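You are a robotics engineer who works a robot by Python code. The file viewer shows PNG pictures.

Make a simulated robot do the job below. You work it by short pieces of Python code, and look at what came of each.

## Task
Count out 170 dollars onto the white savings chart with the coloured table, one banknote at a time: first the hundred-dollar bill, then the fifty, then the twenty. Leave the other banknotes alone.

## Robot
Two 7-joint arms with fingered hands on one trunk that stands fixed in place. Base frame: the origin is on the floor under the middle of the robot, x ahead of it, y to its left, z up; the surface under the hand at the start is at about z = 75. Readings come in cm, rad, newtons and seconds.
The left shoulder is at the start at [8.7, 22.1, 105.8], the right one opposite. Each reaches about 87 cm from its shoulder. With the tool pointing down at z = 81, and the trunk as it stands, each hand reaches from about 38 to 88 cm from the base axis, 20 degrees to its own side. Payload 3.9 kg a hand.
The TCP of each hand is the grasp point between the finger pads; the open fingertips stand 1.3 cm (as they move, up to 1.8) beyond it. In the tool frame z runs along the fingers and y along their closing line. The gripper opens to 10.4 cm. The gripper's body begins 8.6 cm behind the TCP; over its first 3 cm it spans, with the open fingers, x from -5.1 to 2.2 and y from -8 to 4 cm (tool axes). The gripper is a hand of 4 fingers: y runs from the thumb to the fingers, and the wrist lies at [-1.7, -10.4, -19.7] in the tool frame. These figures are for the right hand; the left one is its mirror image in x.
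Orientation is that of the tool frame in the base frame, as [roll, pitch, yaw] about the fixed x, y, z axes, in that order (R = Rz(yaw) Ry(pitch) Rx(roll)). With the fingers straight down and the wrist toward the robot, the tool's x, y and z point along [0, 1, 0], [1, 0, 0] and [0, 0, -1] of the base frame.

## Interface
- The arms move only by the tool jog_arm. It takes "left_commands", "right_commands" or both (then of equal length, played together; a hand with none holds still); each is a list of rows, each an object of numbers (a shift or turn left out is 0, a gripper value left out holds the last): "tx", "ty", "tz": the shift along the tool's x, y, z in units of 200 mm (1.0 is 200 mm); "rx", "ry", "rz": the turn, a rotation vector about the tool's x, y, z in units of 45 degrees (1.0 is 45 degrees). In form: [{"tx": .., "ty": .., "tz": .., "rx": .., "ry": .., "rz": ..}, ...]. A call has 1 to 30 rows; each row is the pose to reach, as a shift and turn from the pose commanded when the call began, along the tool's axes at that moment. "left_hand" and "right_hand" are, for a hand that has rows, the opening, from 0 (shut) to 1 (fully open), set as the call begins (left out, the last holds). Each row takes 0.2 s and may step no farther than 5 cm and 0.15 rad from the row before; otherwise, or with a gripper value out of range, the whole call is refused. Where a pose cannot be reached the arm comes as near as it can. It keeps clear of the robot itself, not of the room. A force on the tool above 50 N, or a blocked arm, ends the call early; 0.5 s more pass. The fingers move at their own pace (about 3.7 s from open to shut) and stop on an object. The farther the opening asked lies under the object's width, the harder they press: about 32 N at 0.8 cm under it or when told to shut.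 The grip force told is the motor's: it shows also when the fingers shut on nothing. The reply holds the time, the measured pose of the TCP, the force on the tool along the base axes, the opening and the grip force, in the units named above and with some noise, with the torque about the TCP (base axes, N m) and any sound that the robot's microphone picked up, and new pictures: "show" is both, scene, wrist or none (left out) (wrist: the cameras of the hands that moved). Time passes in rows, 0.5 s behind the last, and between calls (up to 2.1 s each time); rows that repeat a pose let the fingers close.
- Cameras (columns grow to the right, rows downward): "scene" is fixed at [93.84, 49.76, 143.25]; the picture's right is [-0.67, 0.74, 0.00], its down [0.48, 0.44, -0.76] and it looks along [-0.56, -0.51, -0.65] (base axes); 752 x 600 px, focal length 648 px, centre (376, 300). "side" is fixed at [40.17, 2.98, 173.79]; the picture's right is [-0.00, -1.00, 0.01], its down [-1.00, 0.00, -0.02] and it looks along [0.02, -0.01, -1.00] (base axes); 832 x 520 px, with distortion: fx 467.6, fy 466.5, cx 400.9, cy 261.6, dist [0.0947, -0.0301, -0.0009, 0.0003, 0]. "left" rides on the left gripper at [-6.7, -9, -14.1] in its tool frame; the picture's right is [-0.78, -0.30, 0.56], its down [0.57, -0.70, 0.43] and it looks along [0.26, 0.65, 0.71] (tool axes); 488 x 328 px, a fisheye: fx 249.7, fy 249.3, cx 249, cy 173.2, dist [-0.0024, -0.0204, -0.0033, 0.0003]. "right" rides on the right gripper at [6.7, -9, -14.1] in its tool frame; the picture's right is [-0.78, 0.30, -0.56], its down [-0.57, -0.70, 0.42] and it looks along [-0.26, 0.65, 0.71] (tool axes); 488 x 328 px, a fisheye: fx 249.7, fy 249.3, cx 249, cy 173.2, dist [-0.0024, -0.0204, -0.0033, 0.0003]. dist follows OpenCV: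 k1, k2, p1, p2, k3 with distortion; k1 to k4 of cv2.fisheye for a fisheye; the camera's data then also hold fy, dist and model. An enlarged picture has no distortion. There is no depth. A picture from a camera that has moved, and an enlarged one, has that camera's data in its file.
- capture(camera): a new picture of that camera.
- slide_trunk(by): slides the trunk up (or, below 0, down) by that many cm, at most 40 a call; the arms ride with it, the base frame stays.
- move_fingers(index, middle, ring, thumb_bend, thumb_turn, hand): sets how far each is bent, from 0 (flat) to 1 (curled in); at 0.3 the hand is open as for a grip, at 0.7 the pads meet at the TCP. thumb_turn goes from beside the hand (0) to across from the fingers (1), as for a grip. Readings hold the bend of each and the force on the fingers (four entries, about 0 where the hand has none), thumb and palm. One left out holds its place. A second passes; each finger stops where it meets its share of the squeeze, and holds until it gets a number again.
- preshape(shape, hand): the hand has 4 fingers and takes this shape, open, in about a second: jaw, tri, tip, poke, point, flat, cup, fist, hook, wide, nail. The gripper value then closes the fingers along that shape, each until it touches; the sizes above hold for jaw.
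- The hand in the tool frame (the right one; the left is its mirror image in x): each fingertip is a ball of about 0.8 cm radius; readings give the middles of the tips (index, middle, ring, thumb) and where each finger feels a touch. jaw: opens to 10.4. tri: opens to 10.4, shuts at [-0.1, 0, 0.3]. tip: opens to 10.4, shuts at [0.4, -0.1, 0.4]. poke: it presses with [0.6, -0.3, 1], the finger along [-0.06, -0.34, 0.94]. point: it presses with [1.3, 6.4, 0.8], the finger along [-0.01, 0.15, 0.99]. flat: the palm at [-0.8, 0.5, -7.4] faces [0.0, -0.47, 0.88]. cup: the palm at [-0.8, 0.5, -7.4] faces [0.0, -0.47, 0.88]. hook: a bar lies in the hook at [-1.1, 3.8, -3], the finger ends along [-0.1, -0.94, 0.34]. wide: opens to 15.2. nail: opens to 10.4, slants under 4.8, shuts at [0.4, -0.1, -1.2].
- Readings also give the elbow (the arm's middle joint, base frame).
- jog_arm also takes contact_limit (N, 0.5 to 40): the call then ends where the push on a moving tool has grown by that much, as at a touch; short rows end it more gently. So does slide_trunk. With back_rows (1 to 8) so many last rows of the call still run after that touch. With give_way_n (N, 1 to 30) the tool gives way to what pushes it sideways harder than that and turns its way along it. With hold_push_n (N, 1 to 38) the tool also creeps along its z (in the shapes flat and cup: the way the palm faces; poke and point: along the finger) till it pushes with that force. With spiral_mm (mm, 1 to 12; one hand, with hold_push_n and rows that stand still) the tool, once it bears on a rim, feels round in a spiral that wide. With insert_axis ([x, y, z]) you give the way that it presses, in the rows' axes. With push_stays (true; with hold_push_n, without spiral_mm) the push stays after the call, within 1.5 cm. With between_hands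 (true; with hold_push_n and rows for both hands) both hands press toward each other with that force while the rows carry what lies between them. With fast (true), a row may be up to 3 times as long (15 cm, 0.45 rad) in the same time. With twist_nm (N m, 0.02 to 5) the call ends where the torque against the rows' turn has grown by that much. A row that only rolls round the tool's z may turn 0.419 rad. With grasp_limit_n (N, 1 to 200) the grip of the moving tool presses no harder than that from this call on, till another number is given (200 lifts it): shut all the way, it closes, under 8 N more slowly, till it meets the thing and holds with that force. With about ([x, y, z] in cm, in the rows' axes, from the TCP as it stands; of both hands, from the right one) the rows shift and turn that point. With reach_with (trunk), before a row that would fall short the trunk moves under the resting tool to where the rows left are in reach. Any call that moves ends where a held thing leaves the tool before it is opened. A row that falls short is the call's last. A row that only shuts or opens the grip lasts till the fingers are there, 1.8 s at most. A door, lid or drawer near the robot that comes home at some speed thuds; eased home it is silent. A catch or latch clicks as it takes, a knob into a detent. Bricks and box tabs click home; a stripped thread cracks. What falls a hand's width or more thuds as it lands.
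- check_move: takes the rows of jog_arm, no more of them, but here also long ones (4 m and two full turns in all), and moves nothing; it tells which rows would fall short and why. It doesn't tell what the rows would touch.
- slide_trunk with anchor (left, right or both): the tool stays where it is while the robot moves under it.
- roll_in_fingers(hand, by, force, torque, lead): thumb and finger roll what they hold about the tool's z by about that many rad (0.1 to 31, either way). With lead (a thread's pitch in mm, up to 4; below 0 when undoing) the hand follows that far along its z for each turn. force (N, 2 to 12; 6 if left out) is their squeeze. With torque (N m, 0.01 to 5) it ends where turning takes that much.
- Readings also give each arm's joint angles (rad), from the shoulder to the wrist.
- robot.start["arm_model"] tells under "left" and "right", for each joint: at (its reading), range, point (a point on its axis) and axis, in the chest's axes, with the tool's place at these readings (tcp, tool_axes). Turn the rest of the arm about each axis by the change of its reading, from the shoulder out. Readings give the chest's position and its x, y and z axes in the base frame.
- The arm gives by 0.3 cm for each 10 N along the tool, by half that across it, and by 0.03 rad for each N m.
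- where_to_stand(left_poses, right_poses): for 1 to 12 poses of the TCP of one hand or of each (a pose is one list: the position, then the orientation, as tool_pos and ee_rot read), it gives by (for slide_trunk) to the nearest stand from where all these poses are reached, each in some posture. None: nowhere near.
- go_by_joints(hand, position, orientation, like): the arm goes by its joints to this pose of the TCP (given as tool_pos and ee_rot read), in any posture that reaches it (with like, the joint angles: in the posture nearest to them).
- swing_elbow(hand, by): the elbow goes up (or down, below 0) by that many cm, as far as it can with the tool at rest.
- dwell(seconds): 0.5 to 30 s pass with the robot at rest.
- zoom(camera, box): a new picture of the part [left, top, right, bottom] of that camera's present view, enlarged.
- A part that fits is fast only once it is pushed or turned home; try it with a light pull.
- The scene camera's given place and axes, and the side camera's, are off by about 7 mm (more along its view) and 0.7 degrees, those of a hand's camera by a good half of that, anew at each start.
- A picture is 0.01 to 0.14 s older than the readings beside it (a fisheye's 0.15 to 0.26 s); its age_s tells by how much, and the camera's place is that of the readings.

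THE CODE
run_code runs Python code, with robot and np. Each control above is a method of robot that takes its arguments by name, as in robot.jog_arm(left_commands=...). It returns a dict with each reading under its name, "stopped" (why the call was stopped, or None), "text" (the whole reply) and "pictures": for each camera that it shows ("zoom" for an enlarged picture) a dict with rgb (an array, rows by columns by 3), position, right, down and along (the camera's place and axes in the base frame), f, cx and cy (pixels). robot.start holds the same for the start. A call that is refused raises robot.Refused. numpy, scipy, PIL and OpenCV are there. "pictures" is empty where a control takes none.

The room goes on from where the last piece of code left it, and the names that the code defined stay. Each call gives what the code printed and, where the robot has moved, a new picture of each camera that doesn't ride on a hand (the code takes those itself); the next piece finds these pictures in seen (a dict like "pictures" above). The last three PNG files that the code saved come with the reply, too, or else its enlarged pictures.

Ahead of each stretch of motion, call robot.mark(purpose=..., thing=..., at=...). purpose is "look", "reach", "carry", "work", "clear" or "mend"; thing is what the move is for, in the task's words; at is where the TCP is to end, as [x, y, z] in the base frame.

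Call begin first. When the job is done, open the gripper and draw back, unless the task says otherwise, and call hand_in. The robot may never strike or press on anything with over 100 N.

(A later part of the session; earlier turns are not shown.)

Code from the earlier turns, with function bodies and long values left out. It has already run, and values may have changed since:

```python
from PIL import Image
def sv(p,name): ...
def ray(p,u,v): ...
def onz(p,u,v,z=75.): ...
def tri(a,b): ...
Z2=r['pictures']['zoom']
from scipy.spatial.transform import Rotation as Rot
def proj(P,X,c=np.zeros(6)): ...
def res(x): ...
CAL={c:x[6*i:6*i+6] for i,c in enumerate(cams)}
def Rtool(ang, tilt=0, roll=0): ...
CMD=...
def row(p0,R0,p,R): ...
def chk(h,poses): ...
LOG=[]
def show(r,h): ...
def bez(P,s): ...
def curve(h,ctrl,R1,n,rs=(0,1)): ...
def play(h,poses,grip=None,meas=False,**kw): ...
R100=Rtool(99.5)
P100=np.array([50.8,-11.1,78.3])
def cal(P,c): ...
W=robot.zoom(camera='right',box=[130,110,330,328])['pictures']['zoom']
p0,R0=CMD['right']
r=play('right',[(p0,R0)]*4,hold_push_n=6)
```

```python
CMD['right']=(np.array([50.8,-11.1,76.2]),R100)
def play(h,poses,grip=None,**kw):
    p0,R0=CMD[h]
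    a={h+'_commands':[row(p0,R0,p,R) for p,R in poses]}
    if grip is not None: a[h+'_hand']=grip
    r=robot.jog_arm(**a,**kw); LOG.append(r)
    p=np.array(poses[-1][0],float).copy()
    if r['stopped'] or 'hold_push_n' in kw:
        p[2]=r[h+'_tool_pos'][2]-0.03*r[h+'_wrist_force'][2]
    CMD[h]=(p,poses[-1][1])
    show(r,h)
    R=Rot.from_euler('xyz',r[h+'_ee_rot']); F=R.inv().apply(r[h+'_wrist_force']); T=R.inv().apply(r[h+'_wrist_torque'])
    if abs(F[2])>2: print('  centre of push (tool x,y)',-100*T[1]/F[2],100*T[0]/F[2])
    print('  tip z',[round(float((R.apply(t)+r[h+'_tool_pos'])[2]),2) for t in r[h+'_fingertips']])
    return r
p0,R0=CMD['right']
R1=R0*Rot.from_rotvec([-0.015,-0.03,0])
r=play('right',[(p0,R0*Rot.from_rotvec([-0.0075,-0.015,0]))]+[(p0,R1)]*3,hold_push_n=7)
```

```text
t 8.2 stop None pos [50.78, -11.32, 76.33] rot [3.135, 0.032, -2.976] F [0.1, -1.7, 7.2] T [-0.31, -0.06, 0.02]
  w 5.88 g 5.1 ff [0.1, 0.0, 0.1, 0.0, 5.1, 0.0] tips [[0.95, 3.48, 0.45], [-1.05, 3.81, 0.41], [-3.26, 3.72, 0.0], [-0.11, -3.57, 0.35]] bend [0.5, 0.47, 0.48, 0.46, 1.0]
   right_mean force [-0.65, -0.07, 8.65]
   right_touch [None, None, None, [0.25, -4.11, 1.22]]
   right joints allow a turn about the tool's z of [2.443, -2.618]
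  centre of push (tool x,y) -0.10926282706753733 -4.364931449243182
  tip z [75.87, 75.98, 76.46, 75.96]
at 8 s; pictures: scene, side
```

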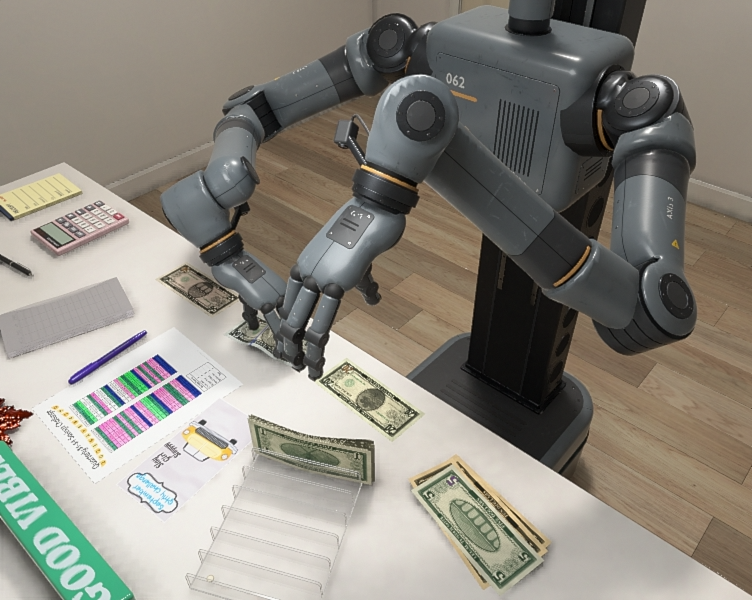

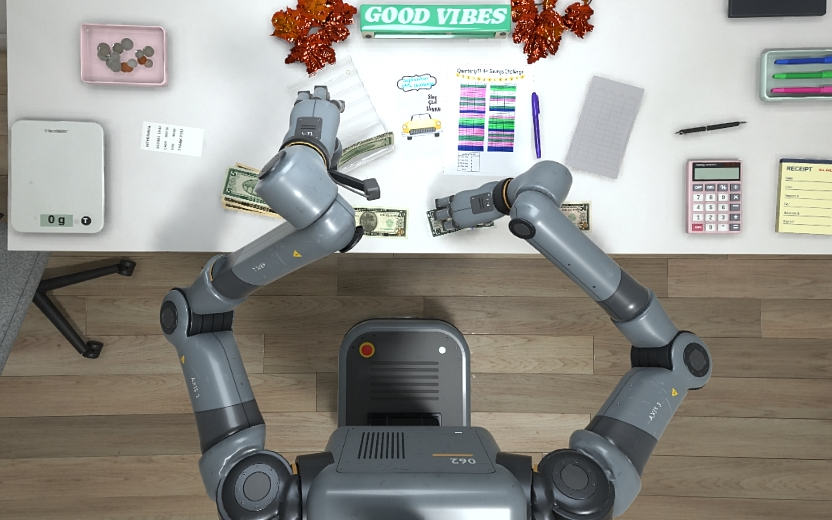

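```python
def look(h='right',sb=[190,260,340,390]):
    global W,WS
    W=robot.zoom(camera=h,box=[130,110,330,328] if h=='right' else [168,110,368,328])['pictures']['zoom']; sv(W,'a.png')
    WS=robot.zoom(camera='scene',box=sb)['pictures']['zoom']; sv(WS,'b.png')
look()
print(r['text'])
```

```text
clock: 8.2
left_tool_pos: [60.26, 12.84, 98.66]
left_ee_rot: [3.14, 0.0, 1.571]
left_wrist_force: [0.3, -0.2, 0.1]
left_mean force: [0.16, 0.05, 0.2]
left_wrist_torque: [-0.02, 0.0, 0.01]
left_gripper_width: 10.35
left_grasp_force: 0.2
left_shape: jaw
left_bend: [0.3, 0.3, 0.3, 0.3, 0.98]
left_finger forces: [0.0, 0.0, 0.1, 0.0, 0.0, 0.1]
left_fingertips: [[-1.18, 5.88, 0.33], [1.05, 6.03, 0.44], [3.52, 6.02, 0.01], [-0.02, -6.04, 0.11]]
left_joint angles: [0.951, 0.67, -0.461, 1.962, 0.707, -1.871, 0.874]
left_elbow: [32.81, 34.95, 95.24]
right_tool_pos: [50.78, -11.32, 76.33]
right_ee_rot: [3.135, 0.032, -2.976]
right_wrist_force: [0.1, -1.7, 7.2]
right_mean force: [-0.65, -0.07, 8.65]
right_wrist_torque: [-0.31, -0.06, 0.02]
right_gripper_width: 5.88
right_grasp_force: 5.1
right_shape: jaw
right_bend: [0.5, 0.47, 0.48, 0.46, 1.0]
right_finger forces: [0.1, 0.0, 0.1, 0.0, 5.1, 0.0]
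right_fingertips: [[0.95, 3.48, 0.45], [-1.05, 3.81, 0.41], [-3.26, 3.72, 0.0], [-0.11, -3.57, 0.35]]
right_touch: [-, -, -, [0.25, -4.11, 1.22]]
right_joint angles: [0.682, 0.948, -0.668, 1.911, 1.658, -1.306, -0.89]
right_elbow: [25.46, -42.62, 93.39]
right joints allow a turn about the tool's z of: [2.443, -2.618]
trunk travel left (down, up): [-50.2, 43.8]
chest position: [-0.04, 0.03, 104.93]
chest axes: [[1.0, -0.0003, 0.0006], [0.0003, 1.0, 0.0002], [-0.0006, -0.0002, 1.0]]
at 9 s; pictures: a.png, b.png
```

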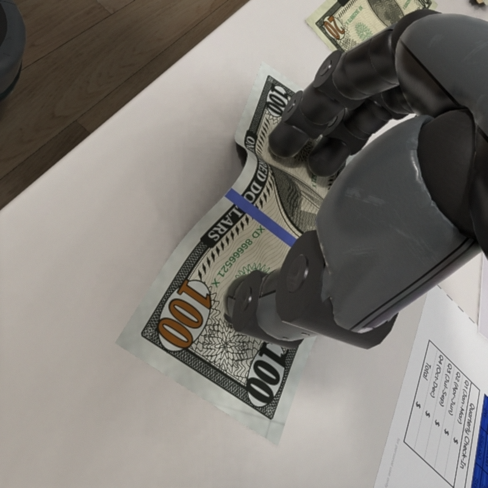

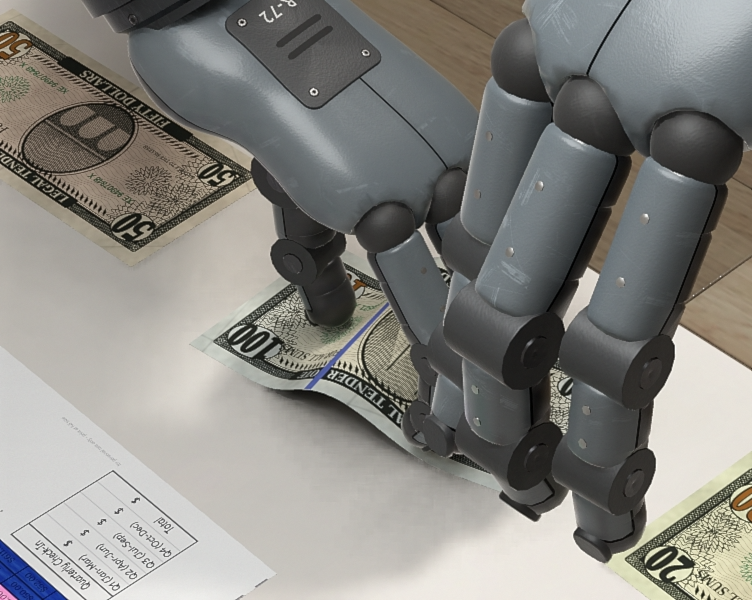

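```python
p0,R0=CMD['right']
R1=R0*Rot.from_rotvec([0.008,0,0])
r=play('right',[(p0,R1)]*11,grip=0,hold_push_n=5)
look()
```

```text
t 11.1 stop None pos [50.69, -11.06, 76.27] rot [3.129, 0.033, -2.974] F [-1.1, -1.9, 4.7] T [-0.02, 0.08, 0.03]
  w 0.47 g 32.6 ff [3.6, 0.0, 0.0, 0.0, 0.0, 0.0] tips [[0.78, 1.1, 0.44], [-1.11, 0.77, 0.27], [-2.96, 0.4, 0.08], [0.13, -0.08, -0.26]] bend [0.68, 0.7, 0.71, 0.69, 1.0]
   right_mean force [-0.35, -0.7, 5.13]
   right_touch [[1.2, 1.18, 1.27], None, None, None]
   right joints allow a turn about the tool's z of [2.443, -2.618]
  centre of push (tool x,y) 1.7333930816366632 -0.11295324718971786
  tip z [75.82, 76.05, 76.29, 76.52]
at 11 s; pictures: scene, side, a.png, b.png
```

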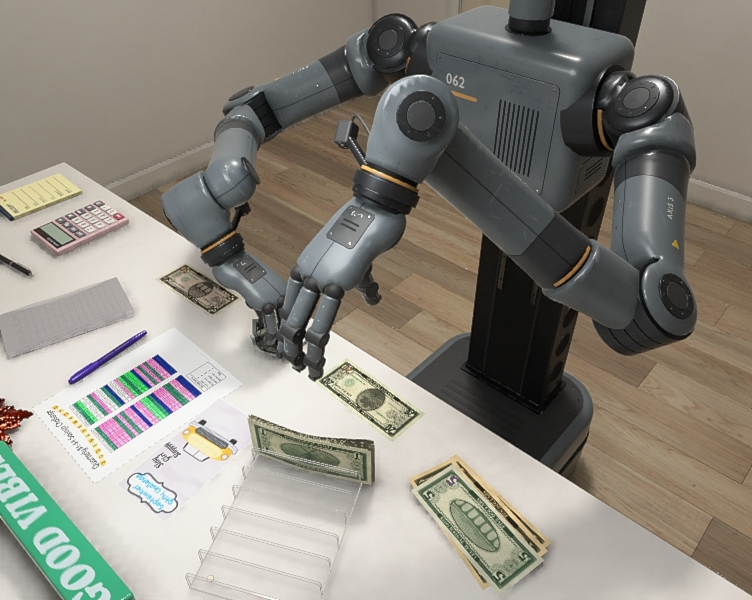

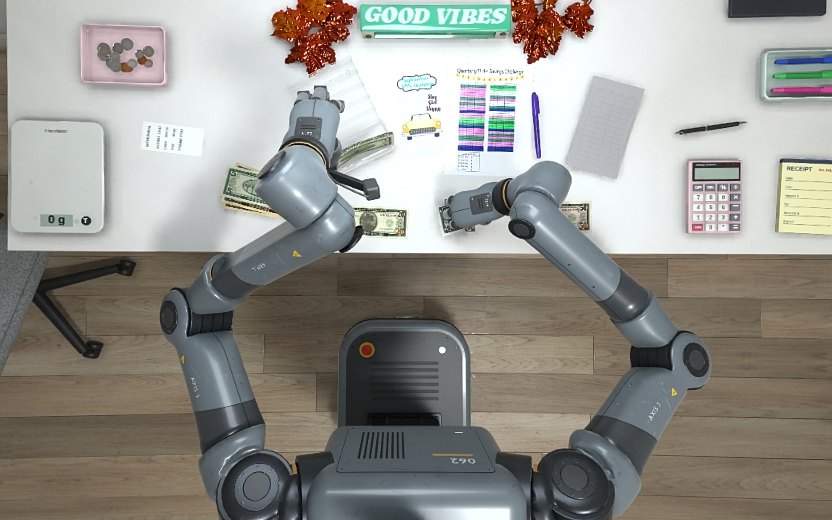

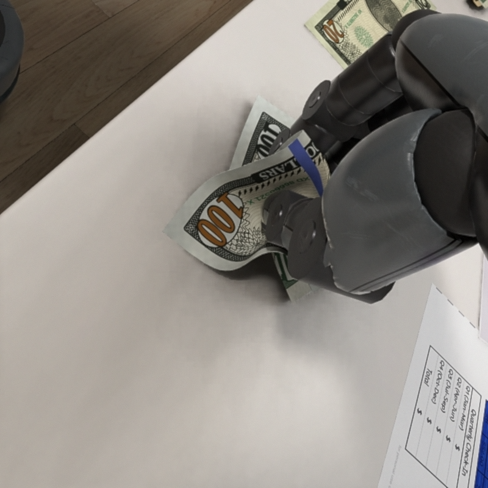

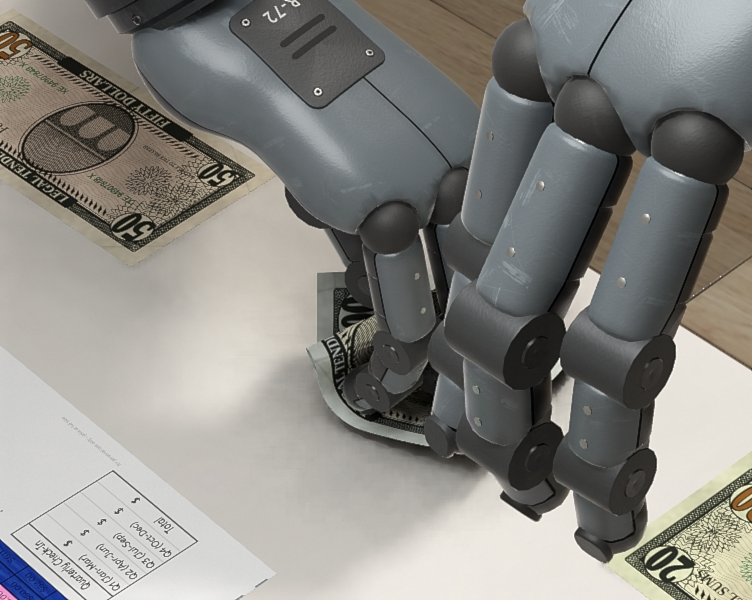

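```python
RP=Rtool(88.4,27); PP=np.array([77.4,-16.3,79.5])
poses=curve('right',[[50.8,-11.1,85],[70,-15.5,86],PP],RP,15)
chk('right',poses+[(np.array([77.4,-16.3,76.7]),RP)])
robot.mark(purpose='carry',thing='hundred-dollar bill',at=[77.4,-16.3,77.0])
r=play('right',poses)
print(r['right_joint angles'])
look(sb=[20,330,200,490])
sv(robot.zoom(camera='side',box=[400,50,580,190])['pictures']['zoom'],'c.png')
```

```text
right every row is in reach
right fingertips at the last pose, as now bent (base frame): [[76.8, -15.2, 75.9], [78.4, -15.6, 76.9], [80.0, -16.0, 77.9], [77.1, -16.4, 76.8]]
t 14.5 stop None pos [77.33, -16.38, 79.61] rot [3.13, 0.469, 3.113] F [0.5, -0.4, 0.0] T [-0.02, 0.06, 0.05]
  w 0.17 g 32.2 ff [0.0, 0.0, 0.0, 0.0, 0.1, 0.1] tips [[0.83, 1.08, 0.49], [-1.06, 0.76, 0.38], [-3.04, 0.23, 0.0], [0.09, -0.1, -0.05]] bend [0.66, 0.7, 0.71, 0.7, 1.0]
   right joints allow a turn about the tool's z of [3.316, -0.349]
  tip z [78.81, 79.76, 80.99, 79.61]
[1.072, 0.597, -0.635, 0.96, 1.499, -1.096, -1.421]
at 15 s; pictures: scene, side, a.png, b.png, c.png
```

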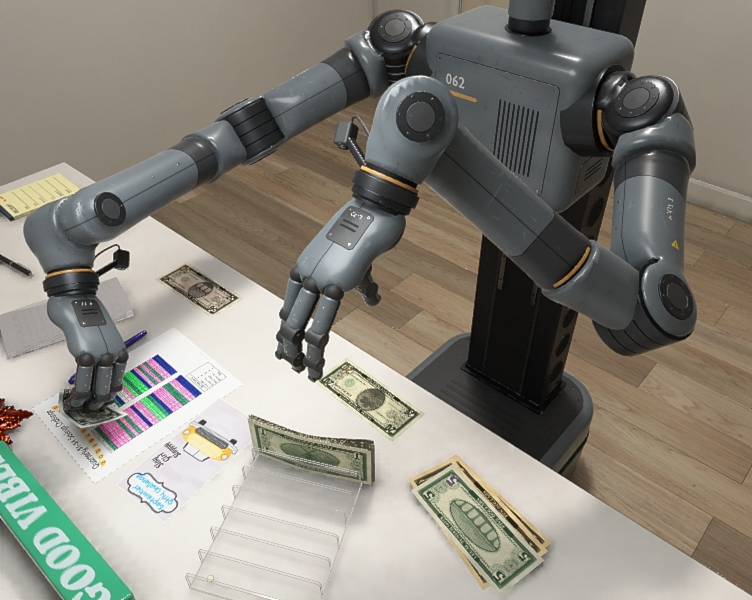

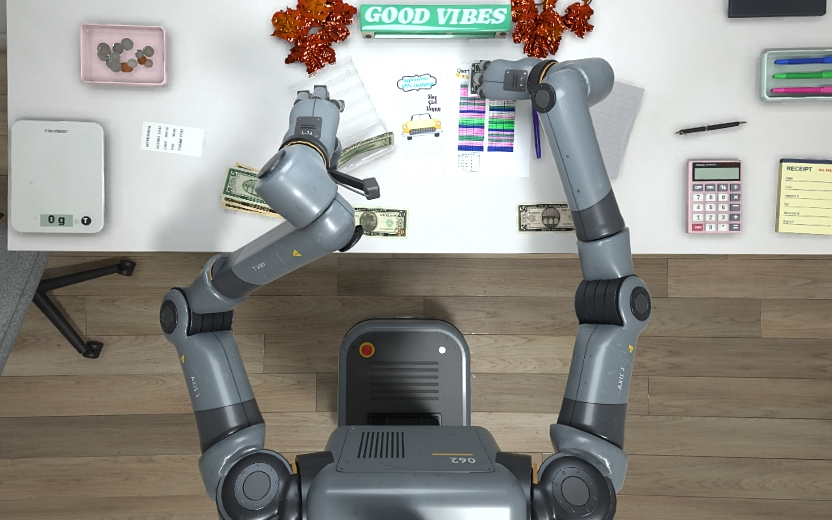

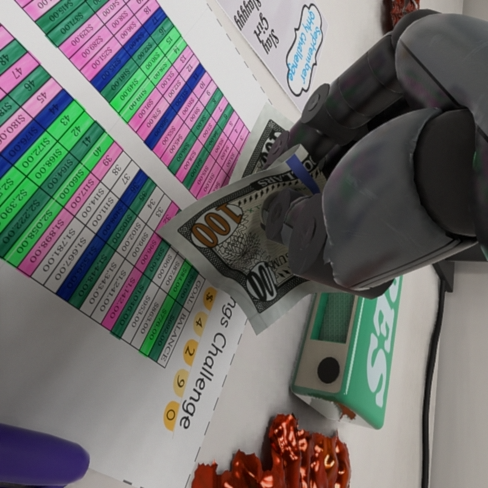

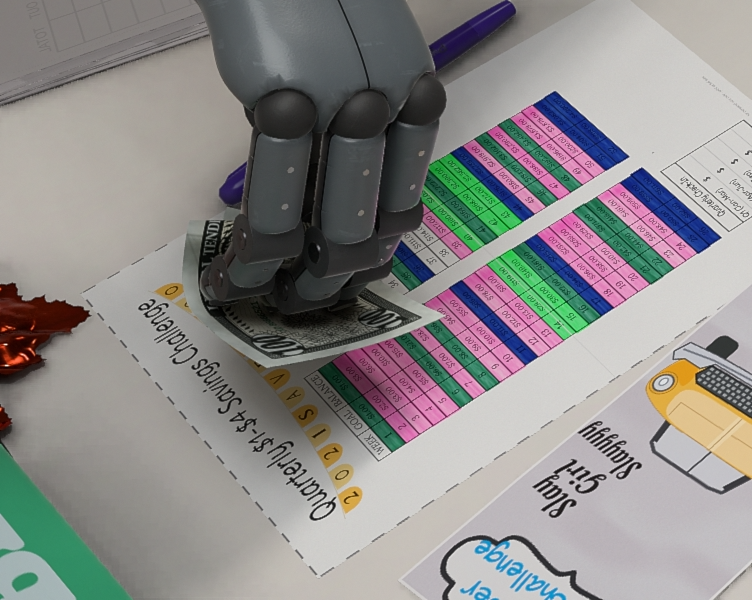

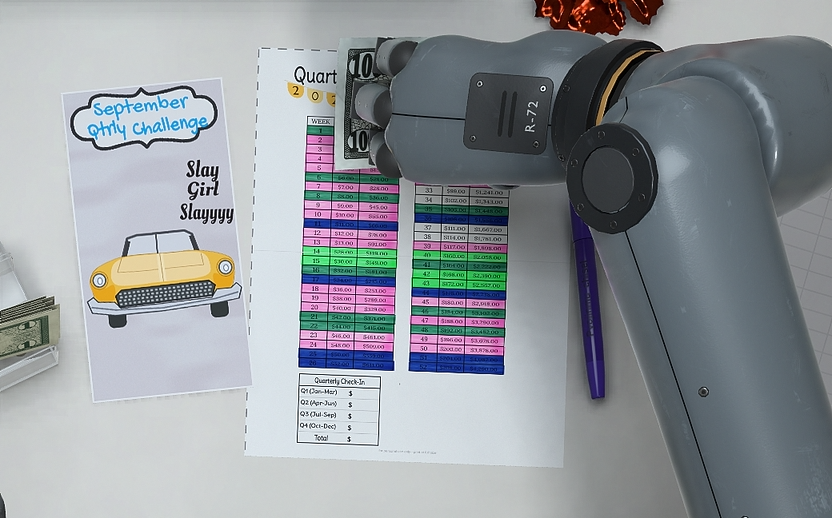

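```python
print(onz(cal(Z2,'side'),549,121,75.0),onz(cal(W,'right'),166,367,75.0))
for t in (15,18,21):
    chk('right',[(np.array([77.3,-16.3,76.9]),Rtool(88.4,t))])
```

```text
[ 78.97 -21.74  75.  ] [ 78.98 -22.14  75.  ]
right right hand would fall short: row 1 (row 1: the arm is stretched; short by 0.6 cm and 0.052 rad; no clear posture reaches the last pose from here; it does with the tool turned by [-0.017, -0.524, 0.0] rad about the base axes; with reach_with the robot looks for a place from which the rows are in reach)
right fingertips at the last pose, as now bent (base frame): [[76.6, -15.2, 76.1], [78.4, -15.7, 76.7], [80.1, -16.2, 77.6], [77.0, -16.4, 76.9]]
right every row is in reach
right fingertips at the last pose, as now bent (base frame): [[76.6, -15.2, 76.1], [78.4, -15.7, 76.8], [80.0, -16.2, 77.7], [77.0, -16.4, 76.9]]
right every row is in reach
right fingertips at the last pose, as now bent (base frame): [[76.6, -15.2, 76.1], [78.4, -15.7, 76.8], [80.0, -16.2, 77.9], [77.0, -16.4, 76.9]]
at 15 s; pictures: scene, side
```

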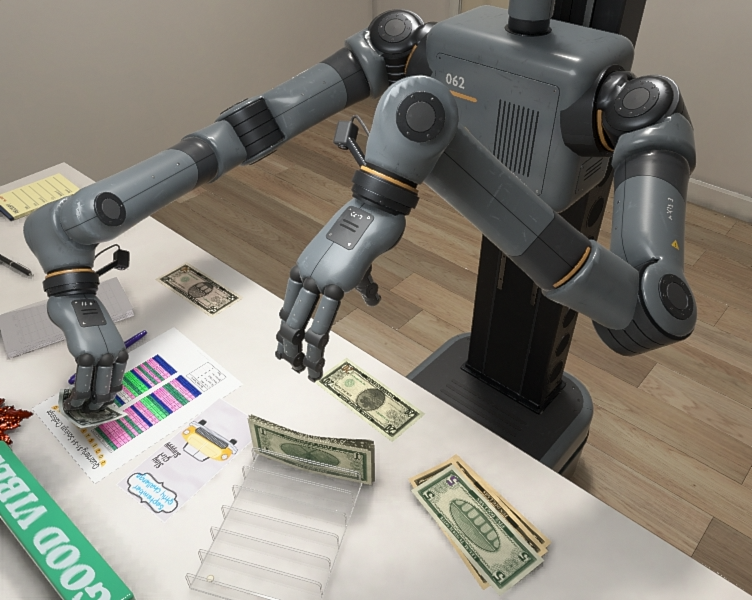

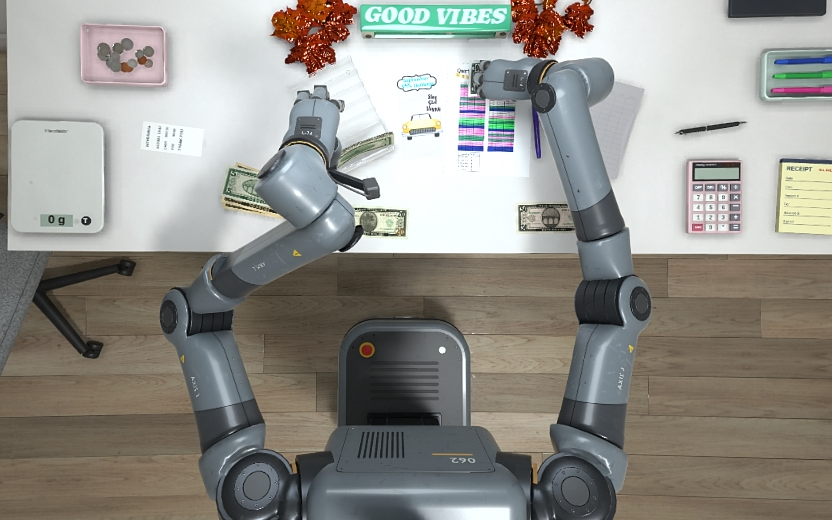

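```python
RP=Rtool(88.4,21,-2.5); PP=np.array([77.2,-16.55,77.0])
r=play('right',curve('right',[PP],RP,4))
robot.mark(purpose='clear',thing='hundred-dollar bill',at=[77.2,-16.55,77.5])
r=play('right',[(PP+[0,0,0.5*max(0,i-3)/7],RP) for i in range(1,11)],grip=0.68)
look(sb=[20,330,200,490])
sv(robot.zoom(camera='side',box=[400,50,580,190])['pictures']['zoom'],'c.png')
```

```text
t 15.8 stop None pos [76.96, -16.53, 76.98] rot [3.084, 0.368, 3.112] F [0.0, -0.2, 0.8] T [0.0, 0.04, 0.0]
  w 0.01 g 31.8 ff [0.0, 0.1, 0.1, 0.0, 0.0, 0.0] tips [[0.83, 1.08, 0.49], [-1.06, 0.76, 0.38], [-3.04, 0.23, 0.0], [0.17, 0.0, -0.12]] bend [0.66, 0.7, 0.71, 0.71, 1.0]
   right joints allow a turn about the tool's z of [3.142, 0.0]
  tip z [76.28, 77.05, 78.09, 77.03]
t 18.7 stop None pos [77.1, -16.64, 77.37] rot [3.085, 0.366, 3.111] F [-0.1, 0.3, 0.5] T [0.02, 0.03, 0.02]
  w 7.18 g 0.0 ff [0.0, 0.1, 0.0, 0.0, 0.1, 0.0] tips [[1.18, 4.32, 0.3], [-1.07, 4.2, 0.38], [-3.32, 4.25, -0.06], [0.02, -4.51, 0.28]] bend [0.42, 0.43, 0.43, 0.42, 0.99]
   right joints allow a turn about the tool's z of [3.142, 0.0]
  tip z [76.9, 77.62, 78.84, 76.86]
at 19 s; pictures: scene, side, a.png, b.png, c.png
```

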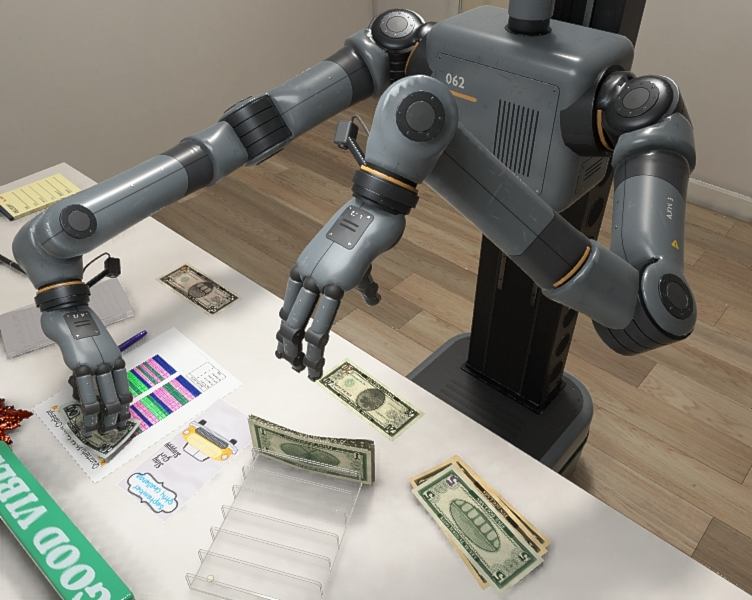

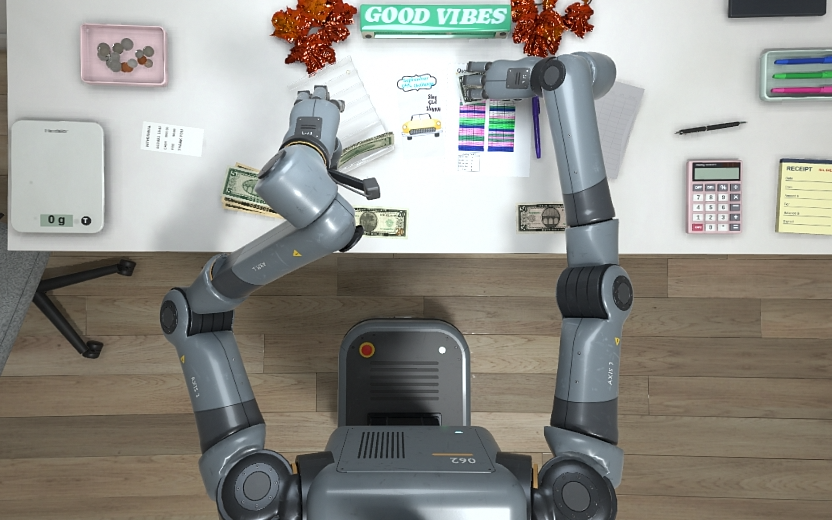

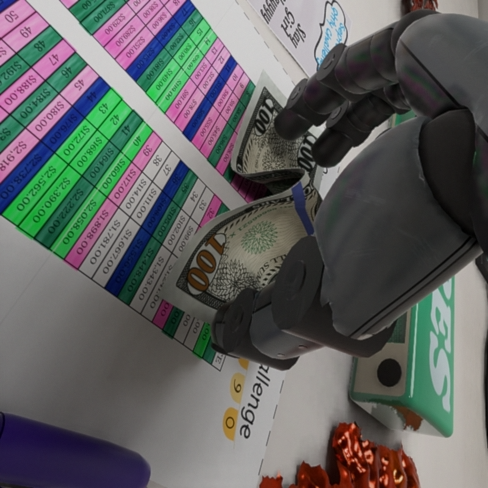

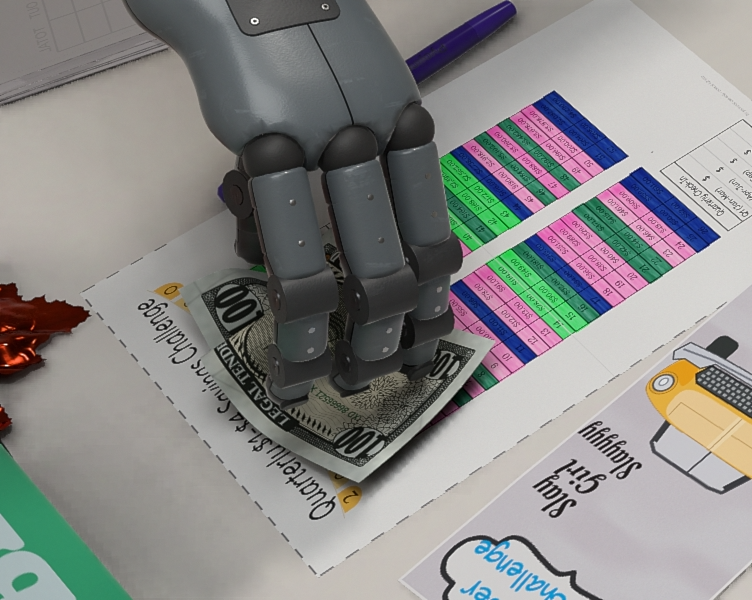

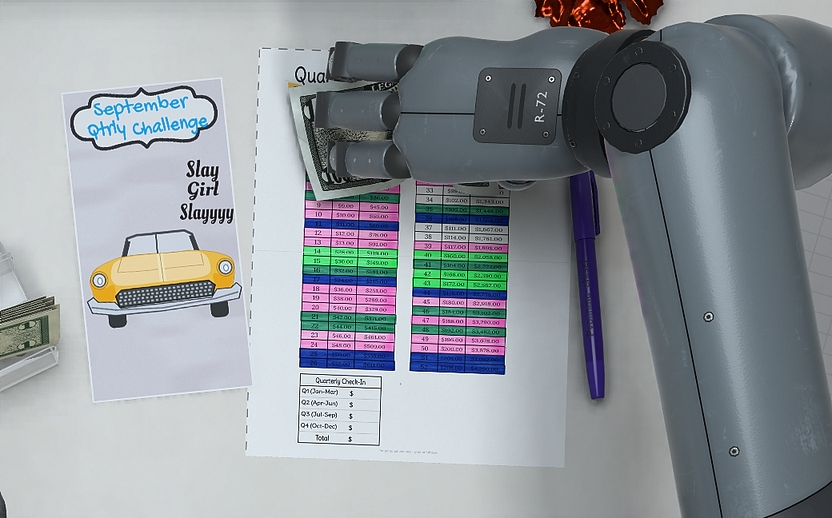

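```python
W=robot.zoom(camera='right',box=[170,140,300,300])['pictures']['zoom']
im=np.clip((W['rgb']/255.)**0.7*255,0,255).astype(np.uint8)
Image.fromarray(im).resize((976,976),Image.LANCZOS).save('a.png')
WS=robot.zoom(camera='scene',box=[45,375,155,465])['pictures']['zoom']; sv(WS,'b.png')
WL=robot.zoom(camera='left',box=[370,50,460,130])['pictures']['zoom']; sv(WL,'c.png')
```

```text
at 19 s; pictures: a.png, b.png, c.png
```

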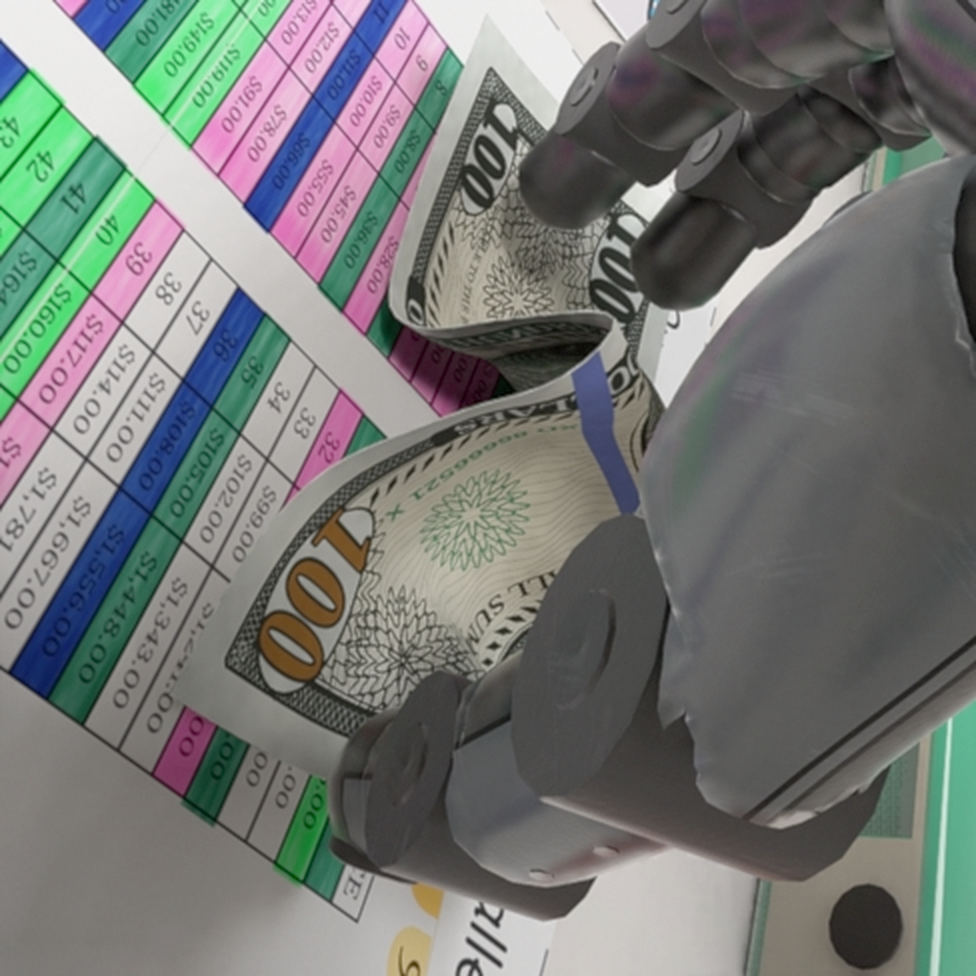

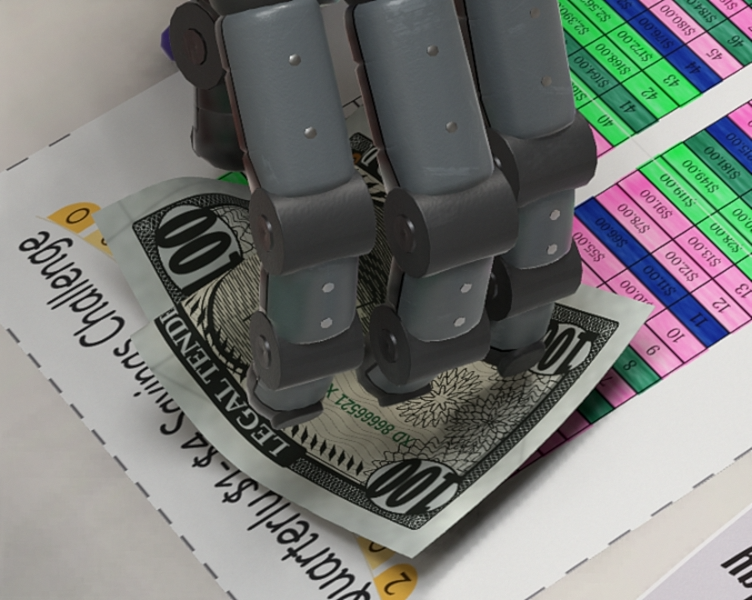

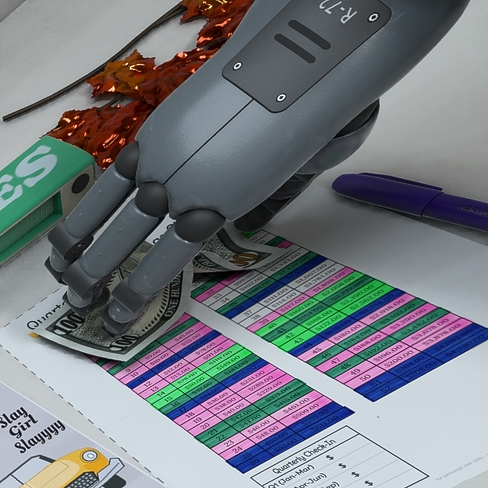

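```python
W0,WS0,WL0=W,WS,WL
r=robot.dwell(seconds=1.0); show(r,'right')
def brt(P,name,k=2):
    im=np.clip((P['rgb']/255.)**0.75*255,0,255).astype(np.uint8)
    Image.fromarray(im).resize((im.shape[1]*k,im.shape[0]*k),Image.LANCZOS).save(name)
W=robot.zoom(camera='right',box=[170,140,300,300])['pictures']['zoom']; brt(W,'a.png')
WS=robot.zoom(camera='scene',box=[45,375,155,465])['pictures']['zoom']; sv(WS,'b.png')
WL=robot.zoom(camera='left',box=[365,75,425,130])['pictures']['zoom']; brt(WL,'c.png')
```

```text
t 19.7 stop None pos [77.1, -16.63, 77.38] rot [3.085, 0.366, 3.111] F [-0.9, -0.3, 0.8] T [-0.04, 0.01, 0.01]
  w 7.18 g 0.1 ff [0.0, 0.0, 0.0, 0.1, 0.0, 0.0] tips [[1.18, 4.32, 0.3], [-1.07, 4.2, 0.38], [-3.32, 4.25, -0.06], [0.02, -4.51, 0.28]] bend [0.42, 0.43, 0.43, 0.42, 0.99]
   right_mean force [-0.03, -0.11, 0.05]
at 20 s; pictures: scene, side, a.png, b.png, c.png
```

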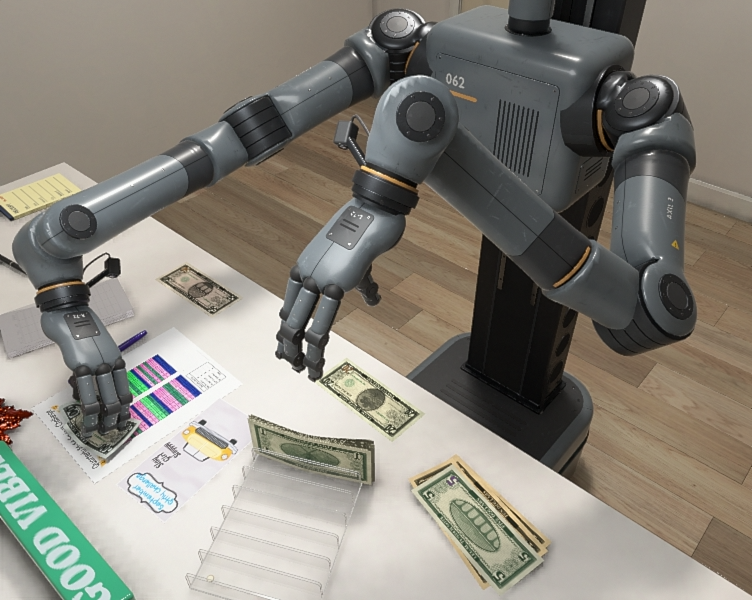

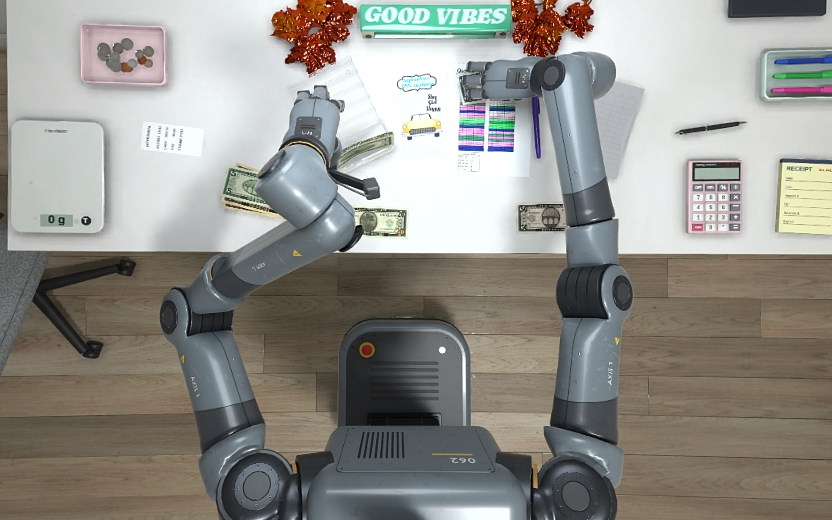

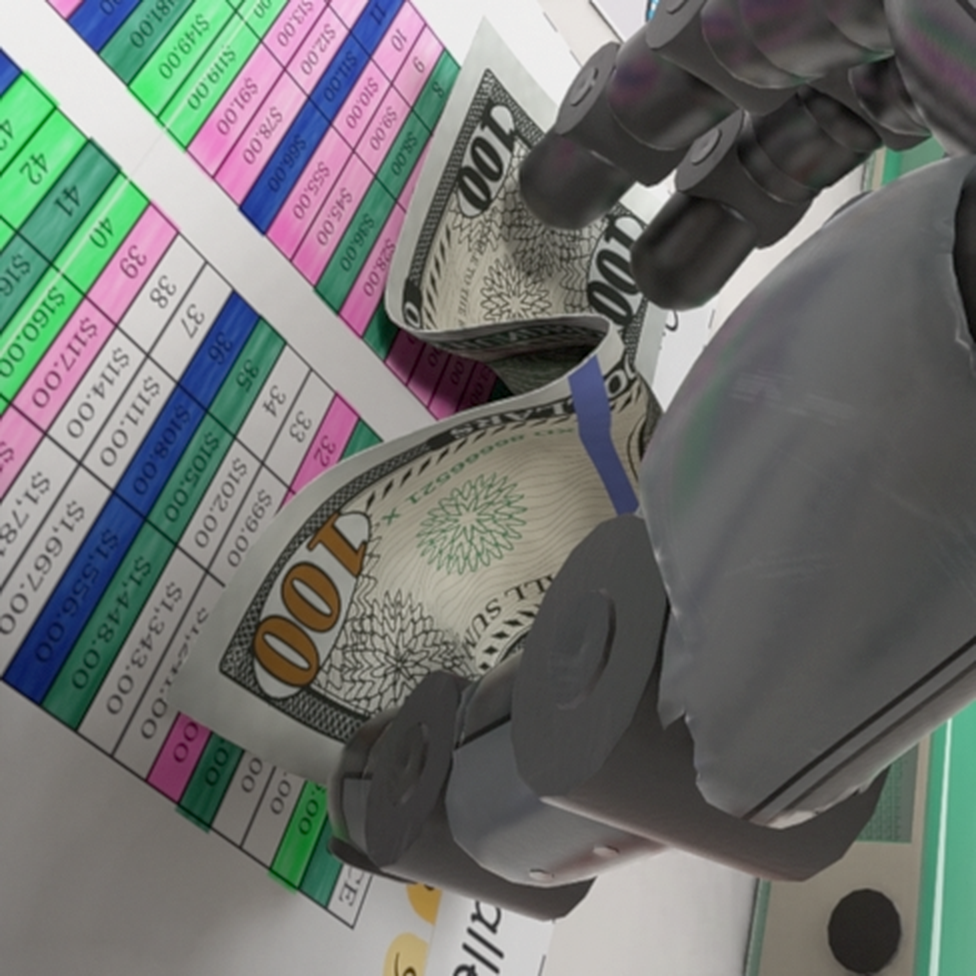

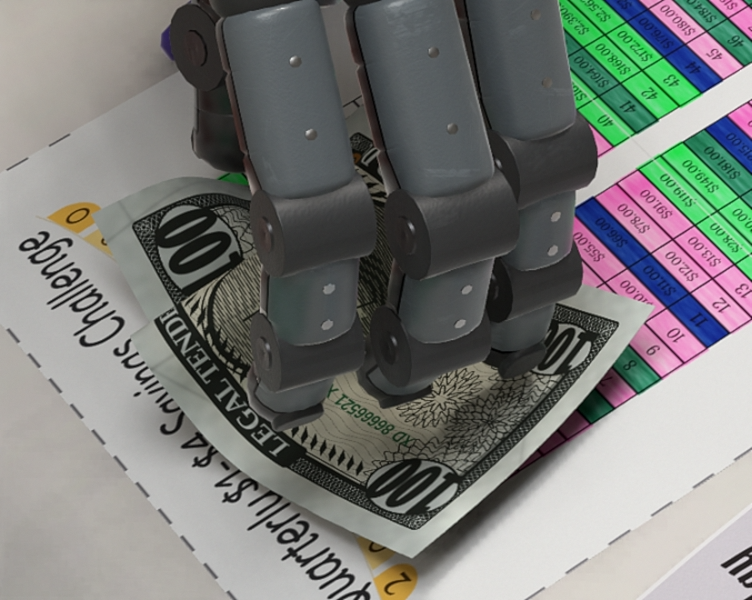

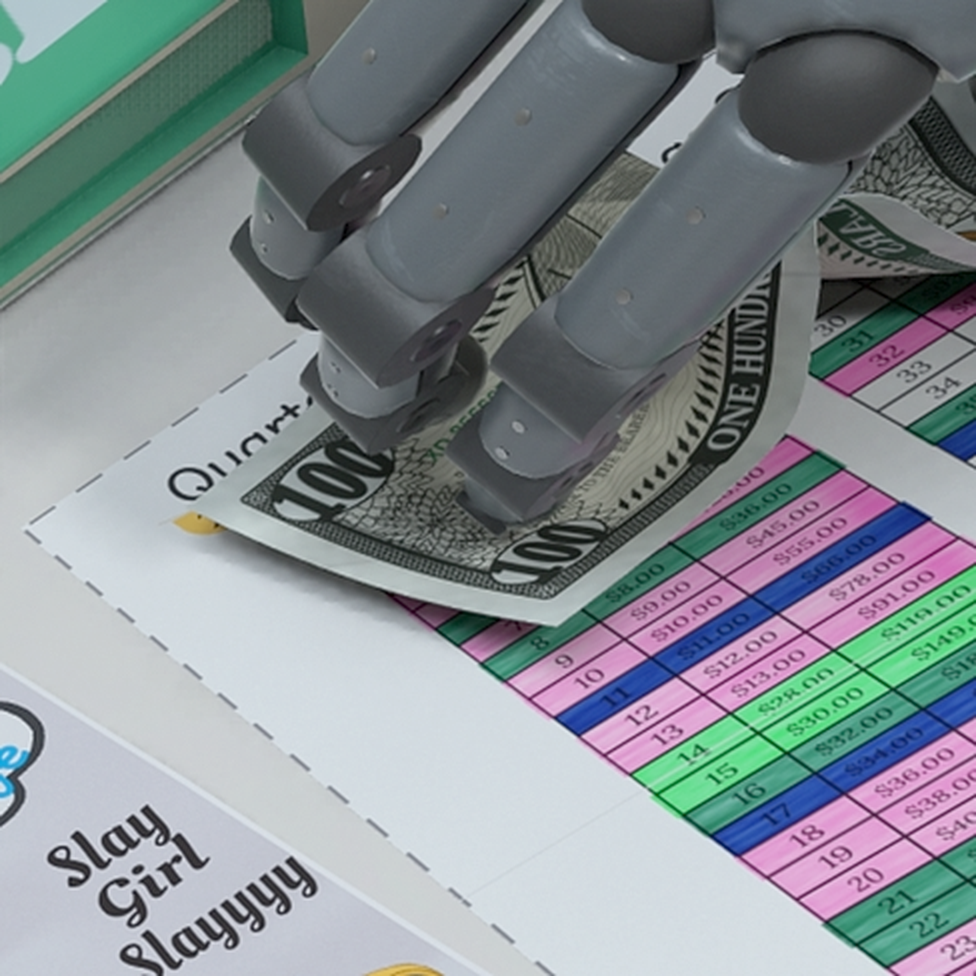

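```python
A1=robot.zoom(camera='right',box=[205,180,285,260])['pictures']['zoom']; brt(A1,'a.png')
A2=robot.zoom(camera='scene',box=[55,392,110,440])['pictures']['zoom']; brt(A2,'b.png',1)
A3=robot.zoom(camera='left',box=[390,70,430,105])['pictures']['zoom']; brt(A3,'c.png')
```

```text
at 20 s; pictures: a.png, b.png, c.png
```

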